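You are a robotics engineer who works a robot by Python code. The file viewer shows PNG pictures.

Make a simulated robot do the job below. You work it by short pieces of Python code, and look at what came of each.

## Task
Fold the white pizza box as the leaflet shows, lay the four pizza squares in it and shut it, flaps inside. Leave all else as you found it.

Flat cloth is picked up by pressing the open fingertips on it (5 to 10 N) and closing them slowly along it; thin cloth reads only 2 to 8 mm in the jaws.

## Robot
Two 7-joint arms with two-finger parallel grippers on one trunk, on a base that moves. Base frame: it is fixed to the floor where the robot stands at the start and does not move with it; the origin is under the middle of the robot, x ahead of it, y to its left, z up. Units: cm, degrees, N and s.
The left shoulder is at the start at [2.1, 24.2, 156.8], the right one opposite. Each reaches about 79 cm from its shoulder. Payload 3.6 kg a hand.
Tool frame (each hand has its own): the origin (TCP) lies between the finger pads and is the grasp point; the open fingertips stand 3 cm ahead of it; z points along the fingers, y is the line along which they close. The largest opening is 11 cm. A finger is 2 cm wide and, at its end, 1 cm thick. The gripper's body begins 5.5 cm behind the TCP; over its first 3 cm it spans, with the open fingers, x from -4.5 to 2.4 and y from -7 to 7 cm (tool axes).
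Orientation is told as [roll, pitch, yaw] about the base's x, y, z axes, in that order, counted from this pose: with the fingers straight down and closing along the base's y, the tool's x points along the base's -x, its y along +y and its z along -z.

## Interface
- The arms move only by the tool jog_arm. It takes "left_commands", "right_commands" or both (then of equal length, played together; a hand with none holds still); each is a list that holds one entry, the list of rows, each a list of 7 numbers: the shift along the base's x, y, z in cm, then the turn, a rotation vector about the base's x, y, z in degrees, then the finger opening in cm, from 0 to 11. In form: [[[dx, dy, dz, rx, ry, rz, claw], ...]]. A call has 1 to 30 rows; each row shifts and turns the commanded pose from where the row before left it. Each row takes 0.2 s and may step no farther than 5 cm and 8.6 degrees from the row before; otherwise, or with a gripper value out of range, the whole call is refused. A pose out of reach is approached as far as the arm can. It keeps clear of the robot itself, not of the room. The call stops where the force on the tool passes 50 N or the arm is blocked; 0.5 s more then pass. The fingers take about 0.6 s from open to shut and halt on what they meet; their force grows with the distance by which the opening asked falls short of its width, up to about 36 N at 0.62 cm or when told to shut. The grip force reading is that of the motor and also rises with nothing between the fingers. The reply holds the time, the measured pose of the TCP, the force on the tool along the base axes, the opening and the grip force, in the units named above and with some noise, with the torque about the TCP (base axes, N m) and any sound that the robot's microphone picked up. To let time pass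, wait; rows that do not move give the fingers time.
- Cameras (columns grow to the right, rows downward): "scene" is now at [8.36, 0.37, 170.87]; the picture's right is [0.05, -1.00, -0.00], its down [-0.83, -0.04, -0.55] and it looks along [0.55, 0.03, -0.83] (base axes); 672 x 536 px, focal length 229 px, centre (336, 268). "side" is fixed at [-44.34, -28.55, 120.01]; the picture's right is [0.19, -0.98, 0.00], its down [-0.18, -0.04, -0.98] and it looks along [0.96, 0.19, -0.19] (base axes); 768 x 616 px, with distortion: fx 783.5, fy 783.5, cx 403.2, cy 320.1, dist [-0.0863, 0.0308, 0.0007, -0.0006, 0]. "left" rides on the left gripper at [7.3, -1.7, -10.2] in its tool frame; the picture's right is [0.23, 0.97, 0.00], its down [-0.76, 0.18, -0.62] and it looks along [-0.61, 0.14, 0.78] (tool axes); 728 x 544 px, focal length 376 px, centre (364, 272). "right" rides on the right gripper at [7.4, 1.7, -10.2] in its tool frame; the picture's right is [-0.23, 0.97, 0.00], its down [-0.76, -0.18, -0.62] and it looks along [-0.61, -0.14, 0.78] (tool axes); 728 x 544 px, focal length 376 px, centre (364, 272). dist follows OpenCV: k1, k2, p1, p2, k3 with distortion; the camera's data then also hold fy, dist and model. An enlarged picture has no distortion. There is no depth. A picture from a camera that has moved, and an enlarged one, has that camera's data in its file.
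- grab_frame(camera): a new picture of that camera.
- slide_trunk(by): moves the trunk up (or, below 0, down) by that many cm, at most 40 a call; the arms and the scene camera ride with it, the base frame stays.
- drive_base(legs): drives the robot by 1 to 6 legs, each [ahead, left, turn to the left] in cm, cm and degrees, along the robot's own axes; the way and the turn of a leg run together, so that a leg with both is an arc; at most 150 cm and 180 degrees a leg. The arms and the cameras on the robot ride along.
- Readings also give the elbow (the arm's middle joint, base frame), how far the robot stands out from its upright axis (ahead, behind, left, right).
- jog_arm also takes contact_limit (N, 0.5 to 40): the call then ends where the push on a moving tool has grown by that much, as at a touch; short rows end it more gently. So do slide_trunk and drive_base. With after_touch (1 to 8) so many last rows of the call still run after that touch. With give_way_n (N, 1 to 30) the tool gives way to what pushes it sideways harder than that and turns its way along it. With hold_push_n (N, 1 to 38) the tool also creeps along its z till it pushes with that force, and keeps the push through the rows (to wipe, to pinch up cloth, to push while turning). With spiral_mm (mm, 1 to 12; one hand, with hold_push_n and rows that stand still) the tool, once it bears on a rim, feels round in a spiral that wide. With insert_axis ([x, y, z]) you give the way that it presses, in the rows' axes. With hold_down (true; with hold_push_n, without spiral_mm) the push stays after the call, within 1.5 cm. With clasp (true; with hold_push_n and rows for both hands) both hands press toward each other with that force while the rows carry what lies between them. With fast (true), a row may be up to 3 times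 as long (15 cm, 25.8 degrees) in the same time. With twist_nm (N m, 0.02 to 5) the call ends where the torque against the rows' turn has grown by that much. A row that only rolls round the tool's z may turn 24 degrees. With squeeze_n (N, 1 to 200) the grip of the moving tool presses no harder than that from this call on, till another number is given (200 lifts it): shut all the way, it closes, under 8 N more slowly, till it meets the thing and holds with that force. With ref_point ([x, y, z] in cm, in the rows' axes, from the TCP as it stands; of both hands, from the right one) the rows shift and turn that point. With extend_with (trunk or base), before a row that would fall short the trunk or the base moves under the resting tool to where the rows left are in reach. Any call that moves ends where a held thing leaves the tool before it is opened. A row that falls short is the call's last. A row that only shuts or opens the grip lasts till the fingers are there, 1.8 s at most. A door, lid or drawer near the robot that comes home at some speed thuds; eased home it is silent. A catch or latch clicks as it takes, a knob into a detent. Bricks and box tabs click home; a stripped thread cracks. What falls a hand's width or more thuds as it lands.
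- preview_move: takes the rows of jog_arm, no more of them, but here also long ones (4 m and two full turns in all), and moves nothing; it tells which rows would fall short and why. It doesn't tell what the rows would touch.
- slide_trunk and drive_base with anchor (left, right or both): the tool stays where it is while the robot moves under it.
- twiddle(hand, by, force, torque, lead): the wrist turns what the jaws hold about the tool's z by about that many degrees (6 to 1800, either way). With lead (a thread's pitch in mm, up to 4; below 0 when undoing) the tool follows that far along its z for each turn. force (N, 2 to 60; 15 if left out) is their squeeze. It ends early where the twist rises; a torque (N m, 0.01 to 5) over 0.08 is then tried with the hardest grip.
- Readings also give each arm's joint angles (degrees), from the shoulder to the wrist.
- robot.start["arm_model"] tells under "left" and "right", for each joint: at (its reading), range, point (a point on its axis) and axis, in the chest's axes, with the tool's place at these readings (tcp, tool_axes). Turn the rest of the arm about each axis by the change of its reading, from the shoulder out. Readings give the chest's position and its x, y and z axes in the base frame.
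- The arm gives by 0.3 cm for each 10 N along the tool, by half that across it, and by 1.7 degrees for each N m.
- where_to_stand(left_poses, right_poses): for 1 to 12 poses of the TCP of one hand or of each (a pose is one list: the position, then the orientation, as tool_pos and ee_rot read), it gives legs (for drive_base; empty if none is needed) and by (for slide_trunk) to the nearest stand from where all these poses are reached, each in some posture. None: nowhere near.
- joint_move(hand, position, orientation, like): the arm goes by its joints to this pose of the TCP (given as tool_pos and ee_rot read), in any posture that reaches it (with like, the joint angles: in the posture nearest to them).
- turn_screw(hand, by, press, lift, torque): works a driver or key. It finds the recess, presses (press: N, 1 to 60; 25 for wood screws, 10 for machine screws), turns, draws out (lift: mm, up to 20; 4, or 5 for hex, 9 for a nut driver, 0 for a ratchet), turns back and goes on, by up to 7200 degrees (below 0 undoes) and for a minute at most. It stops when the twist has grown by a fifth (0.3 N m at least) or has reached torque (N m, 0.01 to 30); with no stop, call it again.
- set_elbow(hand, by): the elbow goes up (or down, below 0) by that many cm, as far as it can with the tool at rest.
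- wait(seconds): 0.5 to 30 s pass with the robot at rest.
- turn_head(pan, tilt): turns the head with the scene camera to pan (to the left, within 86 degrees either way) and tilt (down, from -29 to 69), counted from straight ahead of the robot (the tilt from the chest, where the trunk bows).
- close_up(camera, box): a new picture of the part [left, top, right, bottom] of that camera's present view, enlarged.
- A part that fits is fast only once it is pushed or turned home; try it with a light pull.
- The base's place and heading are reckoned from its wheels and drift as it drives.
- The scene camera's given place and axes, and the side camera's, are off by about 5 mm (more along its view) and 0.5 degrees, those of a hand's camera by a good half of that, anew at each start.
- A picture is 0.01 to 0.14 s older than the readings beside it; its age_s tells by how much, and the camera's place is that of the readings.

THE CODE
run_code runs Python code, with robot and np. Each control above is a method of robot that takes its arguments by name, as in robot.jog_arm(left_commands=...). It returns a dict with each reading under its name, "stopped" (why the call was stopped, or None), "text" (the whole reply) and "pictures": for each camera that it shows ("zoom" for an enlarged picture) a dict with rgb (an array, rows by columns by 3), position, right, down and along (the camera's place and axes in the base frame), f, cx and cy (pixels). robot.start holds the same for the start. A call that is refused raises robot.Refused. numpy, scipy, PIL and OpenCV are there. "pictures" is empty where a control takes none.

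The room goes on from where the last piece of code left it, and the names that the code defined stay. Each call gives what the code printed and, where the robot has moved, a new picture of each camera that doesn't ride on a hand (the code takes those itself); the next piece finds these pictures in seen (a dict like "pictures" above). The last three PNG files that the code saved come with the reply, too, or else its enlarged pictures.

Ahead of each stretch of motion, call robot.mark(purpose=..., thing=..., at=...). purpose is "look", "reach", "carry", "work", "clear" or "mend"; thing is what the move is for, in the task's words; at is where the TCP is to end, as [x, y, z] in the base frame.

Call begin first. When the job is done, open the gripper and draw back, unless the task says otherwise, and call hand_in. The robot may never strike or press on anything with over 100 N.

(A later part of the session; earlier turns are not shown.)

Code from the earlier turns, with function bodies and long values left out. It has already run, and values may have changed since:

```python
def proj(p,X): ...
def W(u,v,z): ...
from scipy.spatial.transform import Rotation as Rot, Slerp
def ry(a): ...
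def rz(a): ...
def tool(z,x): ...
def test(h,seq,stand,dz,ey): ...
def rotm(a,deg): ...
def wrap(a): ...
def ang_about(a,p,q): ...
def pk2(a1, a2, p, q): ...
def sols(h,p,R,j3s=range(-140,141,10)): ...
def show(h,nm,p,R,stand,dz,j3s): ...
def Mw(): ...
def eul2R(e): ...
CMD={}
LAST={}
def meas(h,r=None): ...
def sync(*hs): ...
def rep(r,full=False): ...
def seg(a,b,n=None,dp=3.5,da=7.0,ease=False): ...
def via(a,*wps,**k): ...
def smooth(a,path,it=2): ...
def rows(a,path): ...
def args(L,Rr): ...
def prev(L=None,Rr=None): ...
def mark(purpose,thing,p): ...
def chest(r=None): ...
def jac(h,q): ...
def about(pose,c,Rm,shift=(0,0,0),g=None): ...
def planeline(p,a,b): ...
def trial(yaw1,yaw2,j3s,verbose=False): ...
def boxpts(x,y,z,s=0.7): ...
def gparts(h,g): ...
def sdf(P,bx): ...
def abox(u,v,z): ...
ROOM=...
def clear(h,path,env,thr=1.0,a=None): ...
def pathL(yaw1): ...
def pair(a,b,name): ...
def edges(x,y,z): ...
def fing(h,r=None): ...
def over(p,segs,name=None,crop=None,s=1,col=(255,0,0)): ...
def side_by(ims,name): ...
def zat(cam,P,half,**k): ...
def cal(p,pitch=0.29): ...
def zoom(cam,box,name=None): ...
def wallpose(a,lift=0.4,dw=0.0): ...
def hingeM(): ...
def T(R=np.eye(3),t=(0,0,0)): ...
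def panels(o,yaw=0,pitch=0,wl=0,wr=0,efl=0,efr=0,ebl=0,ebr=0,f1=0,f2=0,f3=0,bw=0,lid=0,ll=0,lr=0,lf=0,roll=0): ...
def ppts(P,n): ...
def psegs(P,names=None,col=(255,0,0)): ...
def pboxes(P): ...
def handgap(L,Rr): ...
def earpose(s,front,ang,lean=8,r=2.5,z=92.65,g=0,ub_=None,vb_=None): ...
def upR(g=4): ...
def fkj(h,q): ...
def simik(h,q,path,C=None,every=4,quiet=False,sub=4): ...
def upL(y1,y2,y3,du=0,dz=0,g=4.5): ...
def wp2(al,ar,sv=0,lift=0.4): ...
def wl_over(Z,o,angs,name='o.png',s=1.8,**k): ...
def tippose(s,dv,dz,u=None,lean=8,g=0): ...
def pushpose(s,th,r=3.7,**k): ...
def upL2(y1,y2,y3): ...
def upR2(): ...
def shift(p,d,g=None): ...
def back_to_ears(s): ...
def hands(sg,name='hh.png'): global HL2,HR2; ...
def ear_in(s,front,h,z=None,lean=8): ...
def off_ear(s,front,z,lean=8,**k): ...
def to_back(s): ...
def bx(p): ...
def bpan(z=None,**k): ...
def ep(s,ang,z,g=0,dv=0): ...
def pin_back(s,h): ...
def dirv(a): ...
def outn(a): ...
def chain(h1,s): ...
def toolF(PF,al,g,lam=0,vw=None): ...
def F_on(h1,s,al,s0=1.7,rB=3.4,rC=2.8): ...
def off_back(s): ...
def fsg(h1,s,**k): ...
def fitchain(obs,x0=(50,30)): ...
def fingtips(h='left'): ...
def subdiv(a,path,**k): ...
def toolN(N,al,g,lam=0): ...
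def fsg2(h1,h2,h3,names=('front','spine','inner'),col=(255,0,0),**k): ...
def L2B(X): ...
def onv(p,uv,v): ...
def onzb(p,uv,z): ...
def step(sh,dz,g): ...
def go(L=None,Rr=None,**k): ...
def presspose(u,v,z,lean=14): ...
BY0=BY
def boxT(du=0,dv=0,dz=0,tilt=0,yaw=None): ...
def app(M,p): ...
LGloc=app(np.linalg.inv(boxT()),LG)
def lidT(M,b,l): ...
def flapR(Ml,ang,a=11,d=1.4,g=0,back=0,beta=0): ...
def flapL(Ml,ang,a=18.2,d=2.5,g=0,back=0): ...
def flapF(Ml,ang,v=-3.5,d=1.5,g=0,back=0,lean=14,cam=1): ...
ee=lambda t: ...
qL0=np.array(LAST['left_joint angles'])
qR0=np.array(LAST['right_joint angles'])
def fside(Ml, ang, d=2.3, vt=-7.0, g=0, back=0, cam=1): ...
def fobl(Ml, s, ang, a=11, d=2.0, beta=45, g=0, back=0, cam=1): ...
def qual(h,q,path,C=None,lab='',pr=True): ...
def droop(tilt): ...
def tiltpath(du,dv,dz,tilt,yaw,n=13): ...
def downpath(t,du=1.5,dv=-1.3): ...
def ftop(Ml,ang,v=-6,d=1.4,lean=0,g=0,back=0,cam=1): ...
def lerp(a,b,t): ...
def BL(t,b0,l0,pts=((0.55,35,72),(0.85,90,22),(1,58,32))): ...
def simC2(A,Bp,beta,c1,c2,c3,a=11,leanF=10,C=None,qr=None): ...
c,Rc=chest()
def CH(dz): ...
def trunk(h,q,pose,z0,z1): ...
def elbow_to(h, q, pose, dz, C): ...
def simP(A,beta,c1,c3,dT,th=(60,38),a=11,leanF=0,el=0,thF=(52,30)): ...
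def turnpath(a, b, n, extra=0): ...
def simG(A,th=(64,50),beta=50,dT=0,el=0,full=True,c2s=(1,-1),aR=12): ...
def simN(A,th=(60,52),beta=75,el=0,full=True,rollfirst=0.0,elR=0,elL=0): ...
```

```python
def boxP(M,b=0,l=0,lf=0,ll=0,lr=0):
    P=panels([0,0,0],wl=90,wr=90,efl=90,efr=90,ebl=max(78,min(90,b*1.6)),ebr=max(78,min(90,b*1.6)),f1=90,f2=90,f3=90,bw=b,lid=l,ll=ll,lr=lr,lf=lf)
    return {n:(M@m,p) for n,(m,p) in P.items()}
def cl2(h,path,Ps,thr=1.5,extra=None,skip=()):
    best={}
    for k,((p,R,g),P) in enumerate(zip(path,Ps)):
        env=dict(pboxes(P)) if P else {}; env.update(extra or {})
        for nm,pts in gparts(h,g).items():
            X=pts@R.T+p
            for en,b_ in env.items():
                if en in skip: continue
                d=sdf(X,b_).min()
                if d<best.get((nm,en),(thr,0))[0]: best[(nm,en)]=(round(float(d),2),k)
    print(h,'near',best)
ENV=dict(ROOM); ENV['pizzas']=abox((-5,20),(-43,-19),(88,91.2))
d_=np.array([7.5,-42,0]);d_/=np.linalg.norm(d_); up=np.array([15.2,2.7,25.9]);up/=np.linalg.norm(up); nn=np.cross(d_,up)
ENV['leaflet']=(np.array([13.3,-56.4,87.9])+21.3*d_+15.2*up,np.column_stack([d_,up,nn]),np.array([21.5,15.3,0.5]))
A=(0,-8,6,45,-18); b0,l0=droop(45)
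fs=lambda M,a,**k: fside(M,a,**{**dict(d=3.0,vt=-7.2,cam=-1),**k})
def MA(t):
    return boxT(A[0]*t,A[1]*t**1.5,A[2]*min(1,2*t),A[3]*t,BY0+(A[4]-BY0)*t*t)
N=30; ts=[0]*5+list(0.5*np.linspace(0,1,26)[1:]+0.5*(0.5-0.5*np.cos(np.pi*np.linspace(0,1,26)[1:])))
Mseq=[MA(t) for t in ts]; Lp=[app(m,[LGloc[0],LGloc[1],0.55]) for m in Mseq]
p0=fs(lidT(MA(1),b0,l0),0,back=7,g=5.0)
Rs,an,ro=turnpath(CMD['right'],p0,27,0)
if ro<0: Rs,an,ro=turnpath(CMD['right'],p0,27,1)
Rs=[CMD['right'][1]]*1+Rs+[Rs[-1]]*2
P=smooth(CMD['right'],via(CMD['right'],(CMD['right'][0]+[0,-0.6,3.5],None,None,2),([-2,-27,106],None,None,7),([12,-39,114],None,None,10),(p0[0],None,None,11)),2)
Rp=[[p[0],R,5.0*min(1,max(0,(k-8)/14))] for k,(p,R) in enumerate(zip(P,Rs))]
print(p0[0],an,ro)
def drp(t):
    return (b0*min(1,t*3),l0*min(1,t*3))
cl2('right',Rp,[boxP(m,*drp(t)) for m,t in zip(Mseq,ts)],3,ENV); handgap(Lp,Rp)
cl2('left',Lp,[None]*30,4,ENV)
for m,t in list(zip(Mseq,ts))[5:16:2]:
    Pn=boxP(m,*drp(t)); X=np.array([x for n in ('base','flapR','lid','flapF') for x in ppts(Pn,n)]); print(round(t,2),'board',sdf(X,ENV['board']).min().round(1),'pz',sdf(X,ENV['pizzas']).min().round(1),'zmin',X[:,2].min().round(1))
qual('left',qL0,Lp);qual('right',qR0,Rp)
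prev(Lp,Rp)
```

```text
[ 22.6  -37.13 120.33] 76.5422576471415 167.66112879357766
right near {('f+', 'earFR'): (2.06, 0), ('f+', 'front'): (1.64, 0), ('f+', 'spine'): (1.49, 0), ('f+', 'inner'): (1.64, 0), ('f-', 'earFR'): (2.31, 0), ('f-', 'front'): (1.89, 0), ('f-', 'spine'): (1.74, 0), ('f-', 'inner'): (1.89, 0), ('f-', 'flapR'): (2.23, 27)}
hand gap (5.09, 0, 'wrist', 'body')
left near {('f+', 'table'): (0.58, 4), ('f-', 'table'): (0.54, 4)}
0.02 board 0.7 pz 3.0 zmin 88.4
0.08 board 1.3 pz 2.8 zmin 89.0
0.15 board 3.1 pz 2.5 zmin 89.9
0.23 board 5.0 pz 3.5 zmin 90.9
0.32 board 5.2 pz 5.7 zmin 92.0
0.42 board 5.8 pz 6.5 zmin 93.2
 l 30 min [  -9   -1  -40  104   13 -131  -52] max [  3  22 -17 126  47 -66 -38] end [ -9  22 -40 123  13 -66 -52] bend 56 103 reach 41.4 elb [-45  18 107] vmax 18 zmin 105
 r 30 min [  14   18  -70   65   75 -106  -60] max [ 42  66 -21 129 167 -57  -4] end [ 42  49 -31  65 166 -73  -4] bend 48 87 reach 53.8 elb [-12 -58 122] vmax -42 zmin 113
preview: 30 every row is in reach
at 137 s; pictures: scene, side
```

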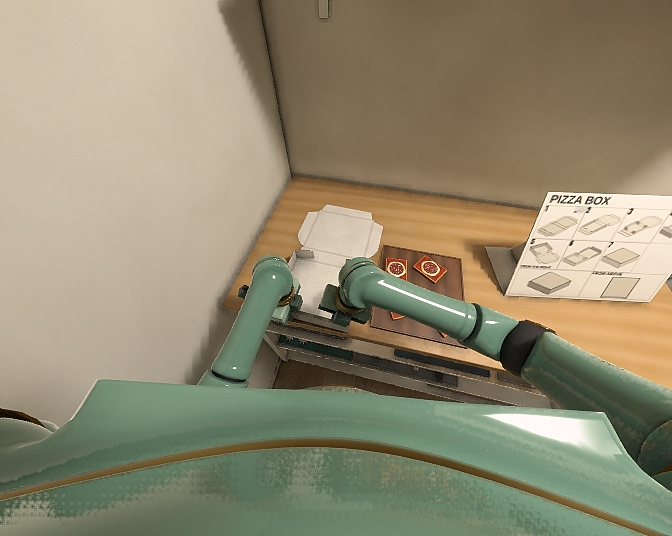

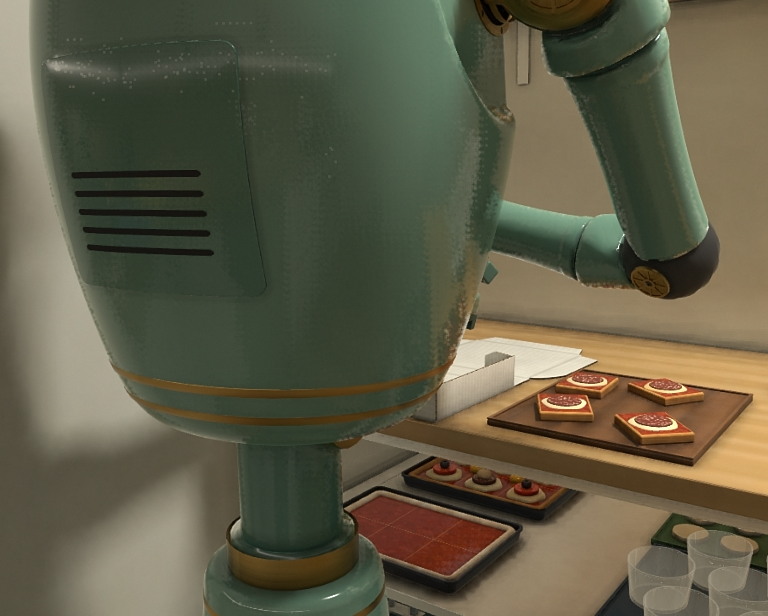

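```python
def turn2(a,b,tr,ts,extra=0):
    za,zb=a[1][:,2],b[1][:,2]; ax=np.cross(za,zb); an=np.degrees(np.arctan2(np.linalg.norm(ax),za@zb)); ax=ax/max(1e-9,np.linalg.norm(ax))
    Rs=rotm(ax,an)@a[1]; ro=np.degrees(np.arctan2((np.cross(Rs[:,0],b[1][:,0]))@zb,Rs[:,0]@b[1][:,0]))+360*extra
    return [rotm(ax,an*s)@a[1]@rz(ro*r) for r,s in zip(tr,ts)]
k=np.arange(1,31)
tr=np.interp(k,[0,1,22,25,30],[0,0,0.94,1,1]); tsw=np.interp(k,[0,6,21,30],[0,0,0.38,1])
Rs=turn2(CMD['right'],p0,tr,tsw)
Rp=[[p[0],R,5.0*min(1,max(0,(i-8)/14))] for i,(p,R) in enumerate(zip(P,Rs))]
Lp=[app(m,[LGloc[0],LGloc[1],0.2]) for m in Mseq]
rr=np.array(rows(CMD['right'],Rp)); print(np.linalg.norm(rr[:,3:6],axis=1).max(),np.linalg.norm(rr[:,:3],axis=1).max())
cl2('right',Rp,[boxP(m,*drp(t)) for m,t in zip(Mseq,ts)],1.4,ENV); handgap(Lp,Rp)
q=qual('right',qR0,Rp)
if np.linalg.norm(rr[:,3:6],axis=1).max()<8.6 and q[4]<168:
    mark('work','pizza box lid: tip the tray to bring the front flap to the right hand',p0[0])
    r=go(Lp,Rp)
    MA1=MA(1); hands(psegs(boxP(MA1,b0,l0),['base','wallL','wallR','back','lid','flapL','flapR','flapF']))
```

```text
9.169859218347378 2.8241425375584104
right near {}
hand gap (5.09, 0, 'wrist', 'body')
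 r 30 min [  32   18  -70   65   75 -111  -60] max [ 40  64 -17 126 154 -75  24] end [ 38  42 -17  65 154 -79   4] bend 63 91 reach 53.8 elb [-12 -56 119] vmax -42 zmin 113
at 137 s; pictures: none, as the robot has not moved
```

```python
tr=np.interp(k,[0,1,21,27,30],[0,0,0.87,1,1]); tsw=np.interp(k,[0,6,21,30],[0,0,0.42,1])
Rs=turn2(CMD['right'],p0,tr,tsw)
Rp=[[p[0],R,5.0*min(1,max(0,(i-8)/14))] for i,(p,R) in enumerate(zip(P,Rs))]
rr=np.array(rows(CMD['right'],Rp)); print(np.linalg.norm(rr[:,3:6],axis=1).max(),np.linalg.norm(rr[:,:3],axis=1).max())
cl2('right',Rp,[boxP(m,*drp(t)) for m,t in zip(Mseq,ts)],1.4,ENV)
q=qual('right',qR0,Rp)
if np.linalg.norm(rr[:,3:6],axis=1).max()<8.6 and q[4]<163:
    mark('reach','pizza box lid: front flap',p0[0])
    r=go(Lp,Rp)
    MA1=MA(1); hands(psegs(boxP(MA1,b0,l0),['base','wallL','wallR','back','lid','flapL','flapR','flapF']))
```

```text
7.601227450496163 2.8241425375584104
right near {}
 r 30 min [  31   18  -70   65   75 -111  -60] max [ 39  64 -19 126 155 -74  15] end [ 38  43 -19  65 155 -79   3] bend 62 91 reach 53.8 elb [-12 -56 120] vmax -42 zmin 113
t 143.9 stopped: None
L p [-8.52 -2.49 96.47] err [ 0.13  0.06 -0.09] 0.6 z [ 0.68 -0.23 -0.7 ] x [0.32 0.95 0.  ] F [ 0.54  0.03 -0.8 ] M [0.09 0.1  0.  ] g 0.87 36.3
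   q [ -9.  22. -40. 124.  13. -67. -52.] elbow [-45.3  18.  107.3]
R p [ 22.37 -37.28 120.15] err [-0.23 -0.15 -0.18] 0.3 z [ 0.31  0.95 -0.  ] x [-0.86  0.28 -0.43] F [0.01 0.22 0.4 ] M [ 0.   -0.03 -0.01] g 4.99 0.0
   q [ 36.  40. -11.  65. 150. -82.   7.] elbow [-12.2 -55.  118.1]
  | left joints allow a turn about the tool's z of: [230.0, -70.0]
  | right joints allow a turn about the tool's z of: [170.0, -220.0]
at 144 s; pictures: scene, side, hh.png
```

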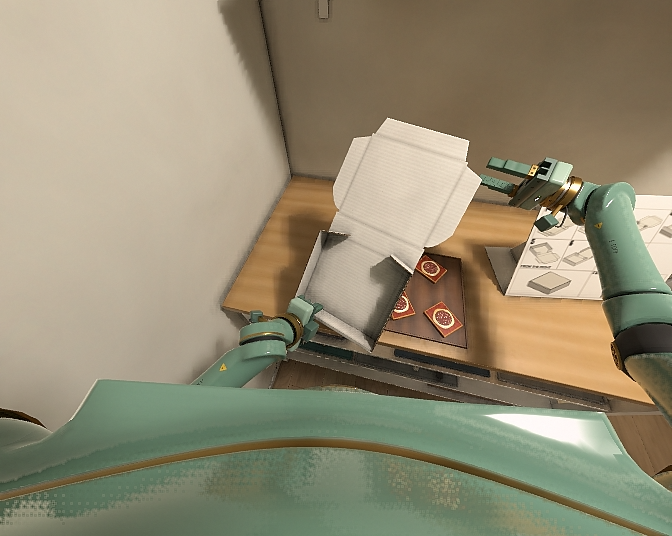

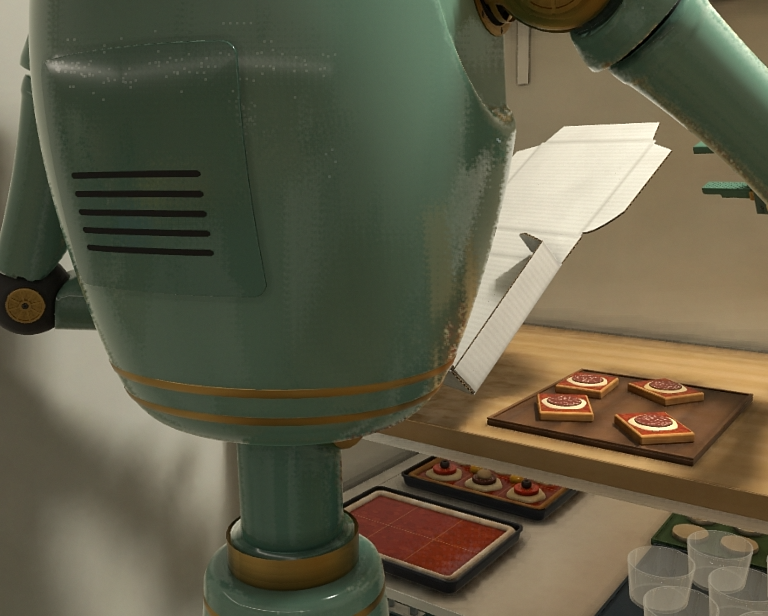

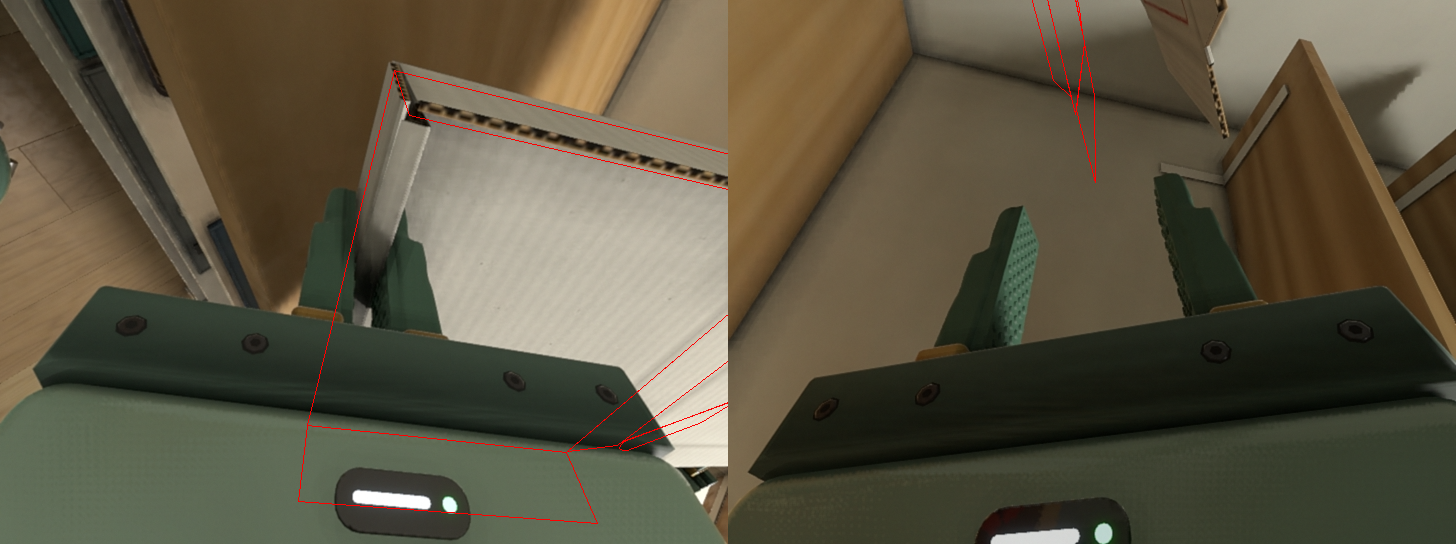

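```python
names=['base','wallL','wallR','back','lid','flapL','flapR','flapF']
Pg=boxP(MA1,-3,-2)
Zs=zoom('scene',[285,105,545,312]); over(Zs,psegs(Pg,names),'a.png',s=1.6)
Zd=zoom('side',[430,100,768,400]); over(Zd,psegs(Pg,names),'b.png',s=1.4)
Zr=zoom('right',[370,0,580,157]); over(Zr,psegs(Pg,names),'c.png')
print(Zs['rgb'].shape,Zd['rgb'].shape,Zr['rgb'].shape)
```

```text
(536, 672, 3) (614, 768, 3) (544, 728, 3)
at 144 s; pictures: a.png, b.png, c.png
```

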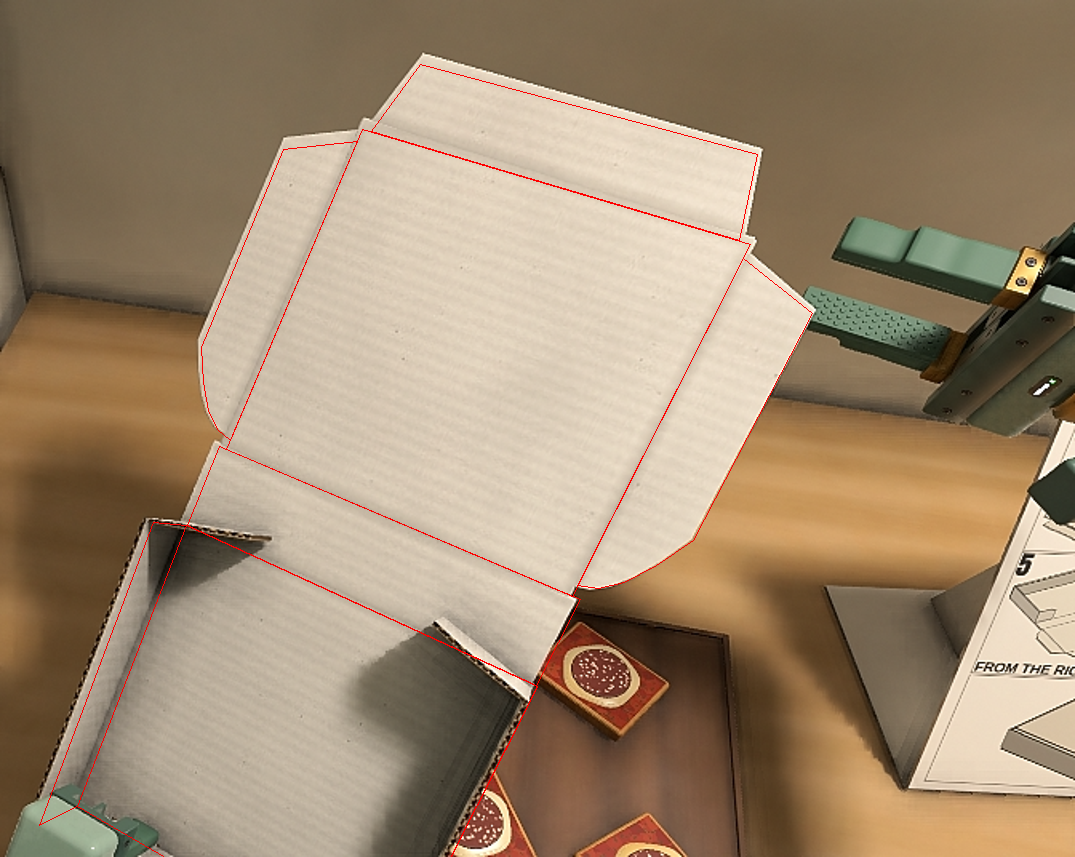

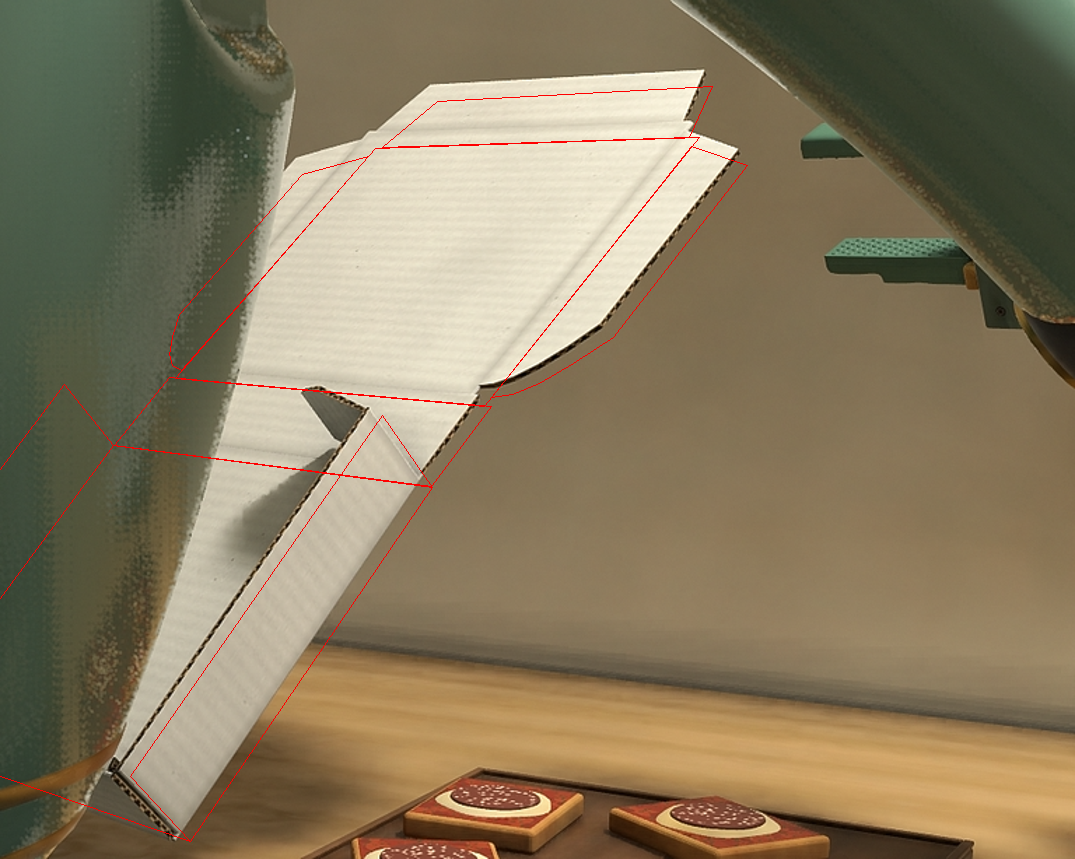

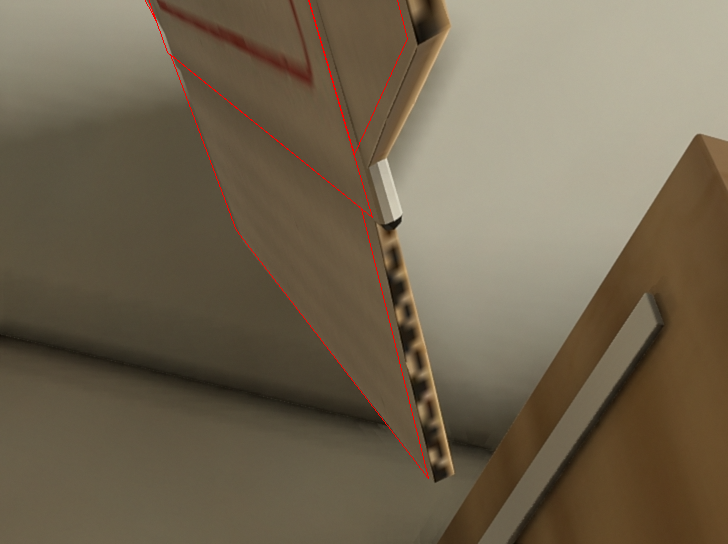

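```python
from scipy.optimize import least_squares
def Mfrom(M,x): 
    c0=M[:3,:3]@LGloc[0]+M[:3,3]; Rr=Rot.from_rotvec(np.radians(M[:3,:3]@x[3:6])).as_matrix()
    return T(Rr,c0-Rr@c0+M[:3,:3]@x[:3])@M
def pt(P,n,a,b,h=0): return (P[n][0]@[a,b,h,1])[:3]
obs=[(Zr,'flapF',4,-9,0,(444,478),3),(Zr,'flapF',0,-10.1,0,(388,228),3),(Zr,'flapR',16.8,-4,0,(431,33),3),(Zr,'flapF',4,9,-.15,(241,238),5)]
for n,a,b,px in (('flapF',4,9,(423,54)),('flapF',4,-9,(762,149)),('flapR',16.8,-4,(815,313)),('flapL',16.8,4,(283,137)),('back',5.05,11.1,(217,441)),('back',5.05,-11.1,(579,597))):
    obs.append((Zs,n,a,b,0.15,np.array(px)/1.6,2.5))
def res(x):
    P=boxP(Mfrom(MA1,x),x[6],x[7]); o=[]
    for cam,n,a,b,h,px,sg in obs: o+=list((proj(cam,W(*pt(P,n,a,b,h)))-np.array(px)-(x[8:10] if cam is Zs else 0))/sg)
    return np.r_[o,x[:3]/0.15,x[3:6]/0.7,(x[6]-1.4*x[7])/1.0,x[8:10]/2]
f=least_squares(res,np.r_[np.zeros(6),-3,-2,0,0]); print(f.x.round(2),f.fun.round(1))
MAf=Mfrom(MA1,f.x); bf,lf_=f.x[6:8]
p1=fs(lidT(MAf,bf,lf_),0,g=5); print(p1[0],p1[1][:,0],p1[1][:,2]); print(fs(lidT(MA1,-3,-2),0)[0])
print(meas('right')[0]-CMD['right'][0],meas('left')[0]-CMD['left'][0])
```

```text
[ 0.2   0.11  0.01  0.07 -0.31 -0.41 -3.03 -2.19  1.62  0.94] [ 1.   2.3 -2.2 -5.1  0.8  2.   0.4  0.4  0.1  0.4 -0.1  0.   0.2 -0.8  0.3  0.9  0.2 -0.   0.3  0.1  1.4  0.7  0.   0.1 -0.4 -0.6  0.   0.8  0.5]
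[ 21.36 -29.59 125.81] [-0.73  0.24 -0.64] [0.31 0.95 0.01]
[ 21.46 -29.39 125.62]
[-0.23 -0.15 -0.18] [ 0.13  0.06 -0.09]
at 144 s; pictures: none, as the robot has not moved
```

```python
eR=np.array([-0.15,-0.1,-0.15])
tgt=lambda back,g: shift(fs(lidT(MAf,bf,lf_),0,back=back,g=g),-eR)
Rp=smooth(CMD['right'],via(CMD['right'],tuple(tgt(4.2,4.0))+(4,),tuple(tgt(0,2.4))+(3,)),1)+[tgt(0,1.2),tgt(0,0),tgt(0,0)]
cl2('right',Rp,[boxP(MAf,bf,lf_)]*len(Rp),0.9,ENV)
mark('reach','pizza box lid: front flap',Rp[-1][0])
r=go(None,Rp)
Pg=boxP(MAf,bf,lf_); hands(psegs(Pg,names))
Zs=zoom('scene',[400,105,560,232]); over(Zs,psegs(Pg,names)+[(a,b,(0,255,0)) for a,b in fing('right')],'a.png',s=1.3)
```

```text
right near {('f+', 'flapF'): (-0.11, 8), ('f-', 'flapF'): (-0.11, 8)}
t 146.8 stopped: None
L p [-8.52 -2.49 96.47] err [ 0.13  0.06 -0.09] 0.6 z [ 0.68 -0.23 -0.7 ] x [0.32 0.95 0.  ] F [ 0.59 -1.27  0.2 ] M [0.12 0.15 0.07] g 0.86 35.9
   q [ -9.  22. -40. 123.  13. -67. -52.] elbow [-45.5  17.8 107.3]
R p [ 21.33 -29.53 125.75] err [-0.18 -0.03 -0.21] 0.4 z [0.31 0.95 0.  ] x [-0.73  0.24 -0.64] F [-0.01  0.98 -0.1 ] M [-0.02  0.01 -0.01] g 0.17 36.0
   q [ 37.  35. -11.  82. 135. -70.   4.] elbow [-11.9 -52.9 117.5]
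  | right joints allow a turn about the tool's z of: [190.0, -200.0]
at 147 s; pictures: scene, side, hh.png, a.png
```

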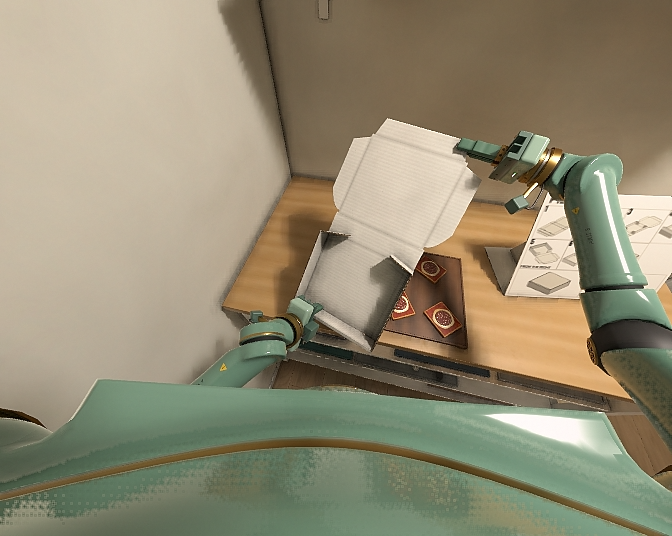

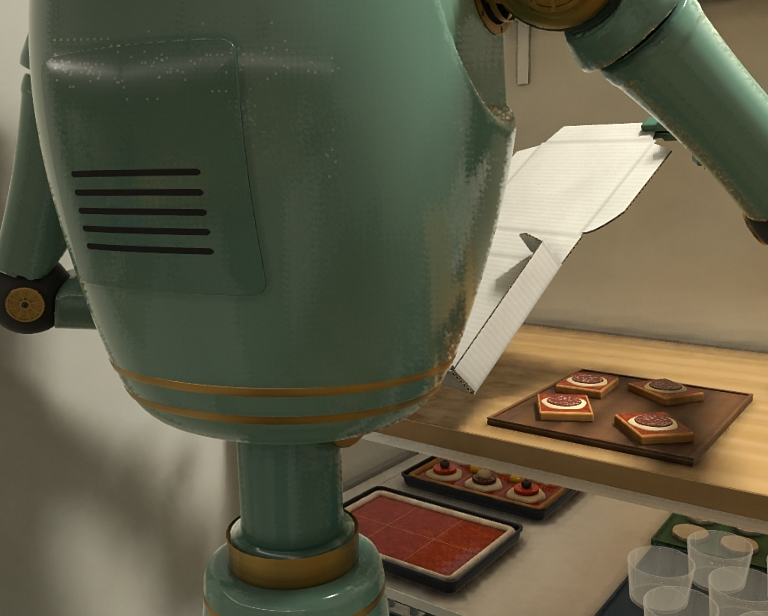

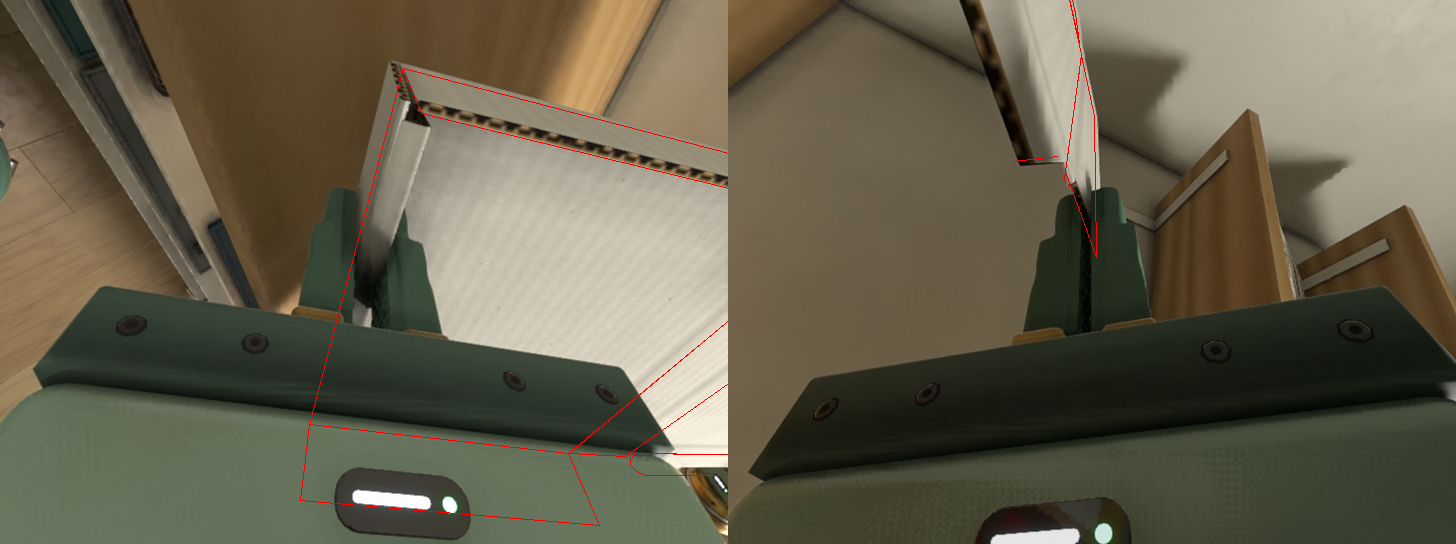

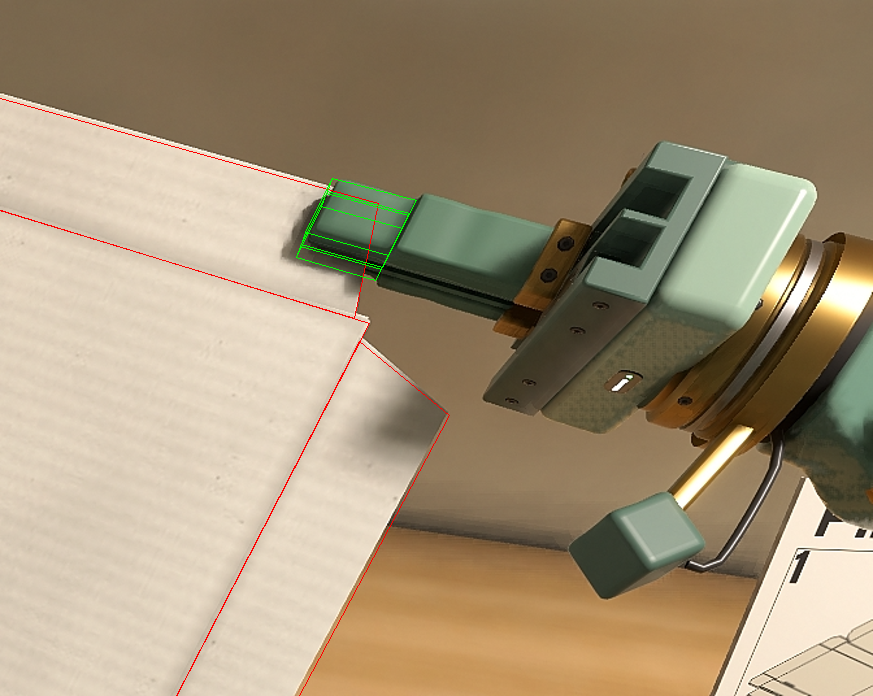

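```python
xf=f.x.copy()
def RG(M,b,l,a,xs=1.0,**k): return shift(fs(lidT(Mfrom(M,xf[:6]*xs),b,l),a,**k),-eR)
ts=np.linspace(0,1,21)[1:]; ts=0.7*ts+0.3*(0.5-0.5*np.cos(np.pi*ts))
seqF=[(np.interp(t,[0,.25,1],[bf,-1,-2]),np.interp(t,[0,.2,1],[lf_,0,20]),131*t) for t in ts]
Rp=[RG(MA1,*x) for x in seqF]; Rp=subdiv(CMD['right'],Rp,da=8.3)+[Rp[-1]]*2
cl2('right',[RG(MA1,*x) for x in seqF],[boxP(MAf,*x) for x in seqF],0.7,ENV,skip=('flapF',))
qual('right',LAST['right_joint angles'],Rp); prev(None,Rp)
mark('work','pizza box lid: fold the front flap',Rp[-1][0])
r=go(None,Rp,twist_nm=0.7)
Pg=boxP(MAf,*seqF[-1]); hands(psegs(Pg,names))
Zs=zoom('scene',[285,60,585,300]); over(Zs,psegs(Pg,names),'a.png',s=1.3)
```

```text
right near {('f+', 'lid'): (0.41, 19), ('f+', 'flapR'): (0.41, 19)}
 r 31 min [  22   14  -10   83  114  -90 -121] max [ 36  35  12 113 133 -70   0] end [  22   14   12  113  114  -90 -121] bend 59 75 reach 48.9 elb [-17 -44 110] vmax -44 zmin 110
Traceback (most recent call last):
  File "code92", line 8, in <module>
    qual('right',LAST['right_joint angles'],Rp); prev(None,Rp)
                                                 ~~~~^^^^^^^^^
  File "code11", line 53, in prev
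    print('preview:',max(len(L or []),len(Rr or [])),robot.preview_move(**args(L,Rr))['text'])
                                                     ~~~~~~~~~~~~~~~~~~^^^^^^^^^^^^^^
Refused: the rows must be a list of 1 to 30 entries
at 147 s; pictures: none, as the robot has not moved
```

```python
ts=np.interp(np.arange(1,23),[0,1,20,22],[0,0.025,0.95,1])
seqF=[(np.interp(t,[0,.25,1],[bf,-1,-2]),np.interp(t,[0,.2,1],[lf_,0,20]),131*t) for t in ts]
Rp=[RG(MA1,*x) for x in seqF]; Rp=Rp+[Rp[-1]]*2
rr=np.array(rows(CMD['right'],Rp)); print(np.linalg.norm(rr[:,3:6],axis=1).max())
prev(None,Rp)
mark('work','pizza box lid: fold the front flap',Rp[-1][0])
r=go(None,Rp,twist_nm=0.7)
Pg=boxP(MAf,*seqF[-1]); hands(psegs(Pg,names))
Zs=zoom('scene',[285,60,585,300]); over(Zs,psegs(Pg,names),'a.png',s=1.3)
```

```text
7.816488694394788
preview: 24 every row is in reach
t 151.7 stopped: None
L p [-8.55 -2.48 96.43] err [ 0.1   0.07 -0.13] 0.8 z [ 0.68 -0.23 -0.7 ] x [0.32 0.95 0.  ] F [-1.72  0.86 -3.3 ] M [0.29 0.17 0.04] g 0.86 35.8
   q [ -9.  22. -40. 123.  13. -67. -52.] elbow [-45.4  18.1 107.1]
R p [ 10.7  -26.13 128.06] err [-0.11 -0.15 -0.03] 0.5 z [0.32 0.95 0.01] x [ 0.92 -0.31  0.25] F [ 1.69 -0.32  1.9 ] M [ 0.3  -0.04 -0.3 ] g 0.17 36.0
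   q [  22.   14.   12.  114.  114.  -89. -121.] elbow [-17.5 -44.4 109.4]
  | right joints allow a turn about the tool's z of: [350.0, -60.0]
at 152 s; pictures: scene, side, hh.png, a.png
```

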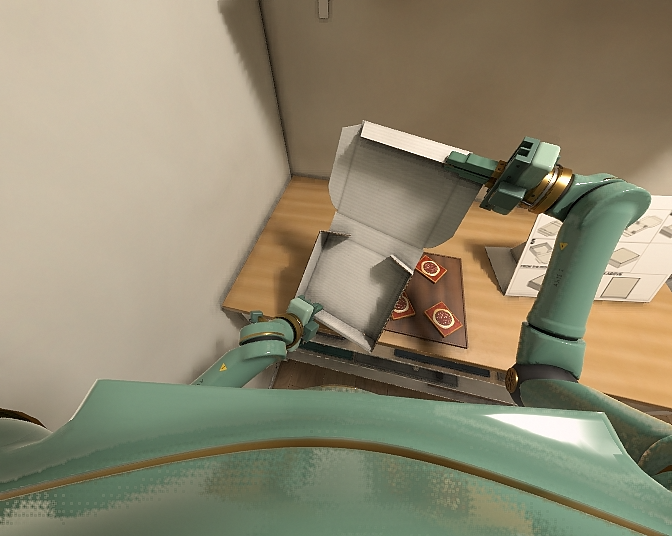

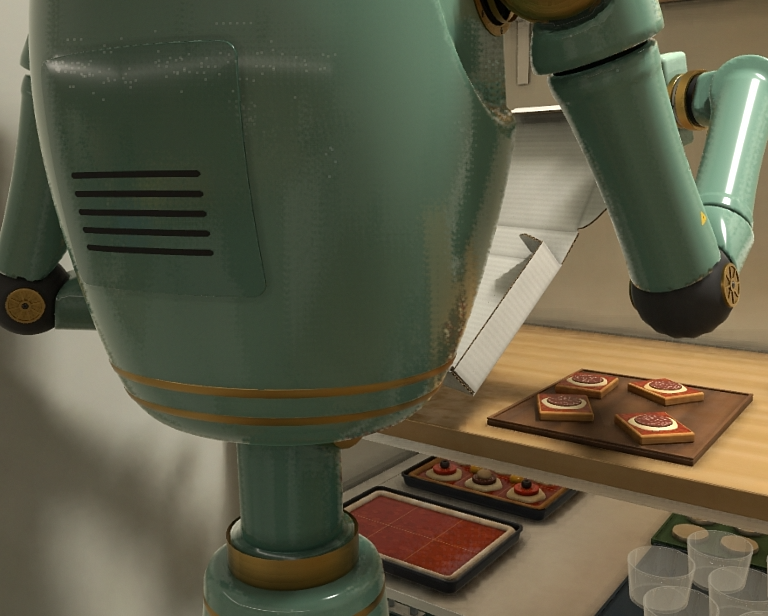

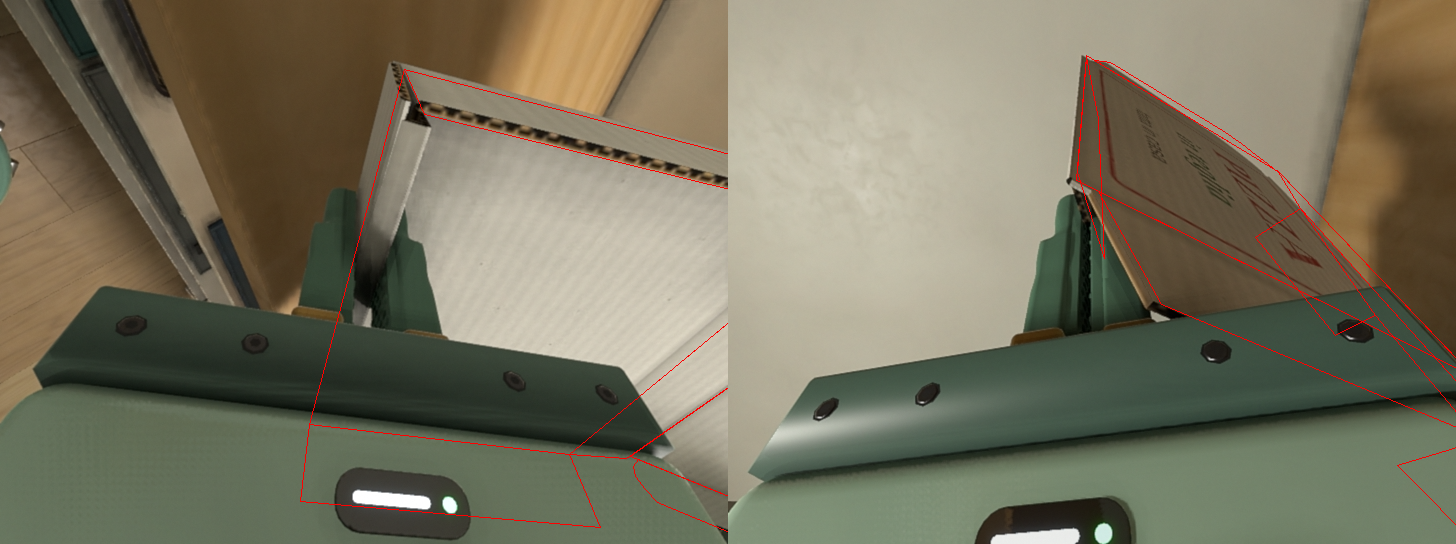

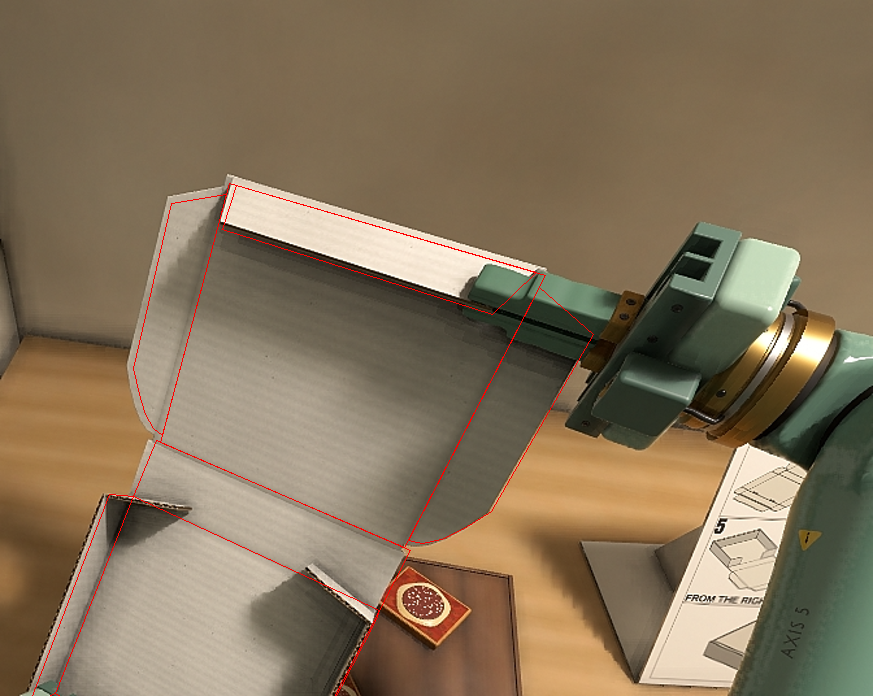

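```python
Bp=(1.0,-2.3,-0.05,0,0)
def MB(u):
    x=lerp(A,Bp,u); x[1]=A[1]+(Bp[1]-A[1])*min(1,u/0.8); x[2]=Bp[2]+(A[2]-Bp[2])*min(1,(1-u)/0.45)**1.0; x[4]=A[4]*max(0,1-u/0.85)**1.3
    x[3]=A[3]*max(0,1-u/0.96); return boxT(*x)
n=20; us=np.linspace(0,1,n+1)[1:]; us=0.35*us+0.65*(0.5-0.5*np.cos(np.pi*us))
S=[(MB(u),-2+34*u,20+46*u,131) for u in us]
for t in np.linspace(0,1,11)[1:]:
    S.append((MB(1),32+56*t,66-42*t**1.4,131-52*t))
Lp=[app(s_[0],[LGloc[0],LGloc[1],0.2]) for s_ in S]; Rp=[RG(*s_) for s_ in S]
for s_ in S[3:20:2]:
    Pn=boxP(*s_); q4=ppts(Pn,'base'); X=np.array([q4[0]+(q4[1]-q4[0])*t for t in np.linspace(0,1,12)]); print('board',sdf(X,ENV['board']).min().round(1),'pz',sdf(X,ENV['pizzas']).min().round(1),end=' | ')
for h,pp in (('left',Lp),('right',Rp)):
    rr=np.array(rows(CMD[h],pp)); print(np.linalg.norm(rr[:,3:6],axis=1).max(),np.linalg.norm(rr[:,:3],axis=1).max())
    qual(h,LAST[h+'_joint angles'],pp)
cl2('left',Lp,[boxP(*s_) for s_ in S],5,skip=('front','spine','inner','base','earFL','earFR','wallL','wallR')); cl2('right',Rp,[boxP(*s_) for s_ in S],3,ENV,skip=('flapF','lid','flapR')); handgap(Lp,Rp)
prev(Lp,Rp)
```

```text
board 7.0 pz 6.1 | board 6.6 pz 5.5 | board 6.1 pz 4.9 | board 5.8 pz 4.8 | board 4.6 pz 4.2 | board 3.4 pz 4.3 | board 2.7 pz 4.6 | board 2.6 pz 4.6 | board 2.6 pz 4.6 | 3.529667571872232 0.9735694216411747
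 l 30 min [  -9   -5  -39  102   14 -132  -52] max [  4  22 -17 125  44 -68 -37] end [   4   -5  -17  102   43 -130  -37] bend 57 104 reach 42.3 elb [-36   6 106] vmax 18 zmin 105
5.359948713563902 2.2530057630947176
 r 30 min [   8   -4    1   67  114 -105 -195] max [  31   14   12  112  117  -89 -122] end [   8   -1    1   98  116  -97 -147] bend 75 86 reach 53.4 elb [-26 -37 106] vmax -34 zmin 106
left near {('wrist', 'flapF'): (4.29, 29)}
right near {}
hand gap (9.31, 29, 'wrist', 'f-')
preview: 30 right hand would fall short: row 16, 17, 18, 19, 20, 21, 22, 23, 24, 25 (row 16: the arm would meet the robot's body; short by 1.3 cm and 1.0 degrees; another posture of the arm reaches the last pose; with extend_with the robot looks for a place from which the rows are in reach)
at 152 s; pictures: scene, side
```

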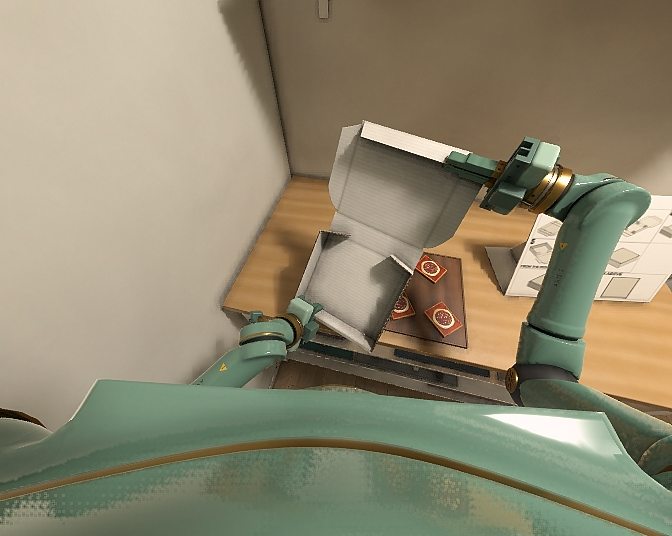

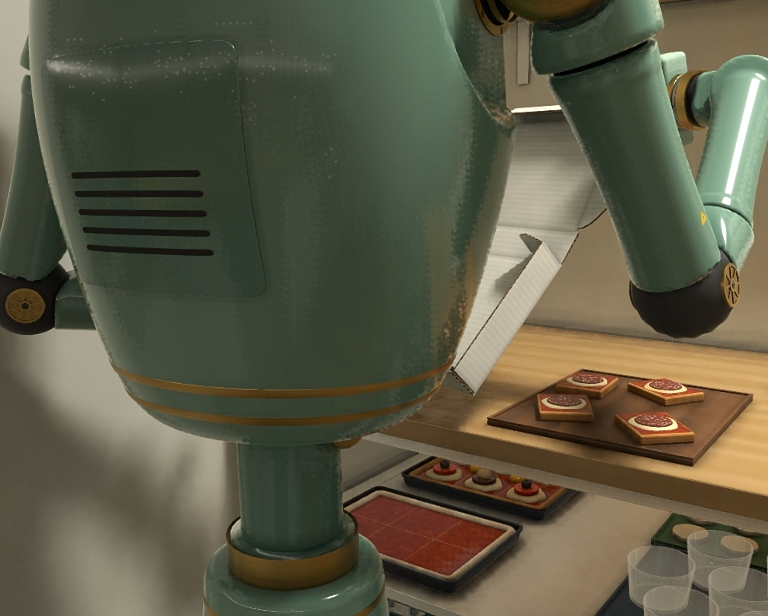

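```python
def mkS(cap=196):
    S=[]
    for u in us:
        tilt=A[3]*max(0,1-u/0.96); el=63+35*u**2.2; l=20+46*u**1.3; b=el-tilt-l
        S.append((MB(u),b,l,min(131,cap-el)))
    for t in np.linspace(0,1,11)[1:]:
        b,l=32+56*t,66-43*t**1.4
        S.append((MB(1),b,l,min(cap-b-l,98-20*t)))
    return S
for cap in (198,190):
    S=mkS(cap); print([(round(s_[1]),round(s_[2]),round(s_[3])) for s_ in S[1::3]])
    Lp=[app(s_[0],[LGloc[0],LGloc[1],0.2]) for s_ in S]; Rp=[RG(*s_) for s_ in S]
    qual('right',LAST['right_joint angles'],Rp); qual('right',elbow_to('right',LAST['right_joint angles'],CMD['right'],4,CH(0)),Rp,lab='elbow up')
    prev(Lp,Rp)
```

```text
[(-1, 21, 131), (2, 25, 131), (7, 32, 131), (13, 42, 125), (21, 52, 116), (29, 61, 106), (32, 66, 100), (49, 58, 91), (66, 45, 86), (82, 29, 80)]
 r 30 min [   9   -1    1   70  114 -100 -162] max [  35   14   11  112  119  -89 -122] end [   9   -1    1   98  116  -96 -145] bend 75 83 reach 52.5 elb [-25 -37 106] vmax -36 zmin 106
elbow up r 30 min [  11   12  -17   70  119  -83 -171] max [  36   34   -3  112  130  -63 -133] end [  11   17  -17   98  123  -72 -156] bend 53 69 reach 52.5 elb [-23 -45 107] vmax -41 zmin 107
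preview: 30 every row is in reach
[(-1, 21, 127), (2, 25, 126), (7, 32, 123), (13, 42, 117), (21, 52, 108), (29, 61, 98), (32, 66, 92), (49, 58, 83), (66, 45, 79), (82, 29, 79)]
 r 30 min [   9   -1    0   71  114  -99 -153] max [  35   15   11  112  119  -89 -117] end [   9   -1    0   98  116  -96 -145] bend 74 82 reach 52.2 elb [-25 -37 106] vmax -36 zmin 106
elbow up r 30 min [  11   13  -17   71  119  -81 -163] max [  37   35   -4  112  130  -62 -129] end [  11   17  -17   98  123  -72 -156] bend 52 68 reach 52.2 elb [-23 -45 107] vmax -42 zmin 107
preview: 30 every row is in reach
at 152 s; pictures: scene, side
```

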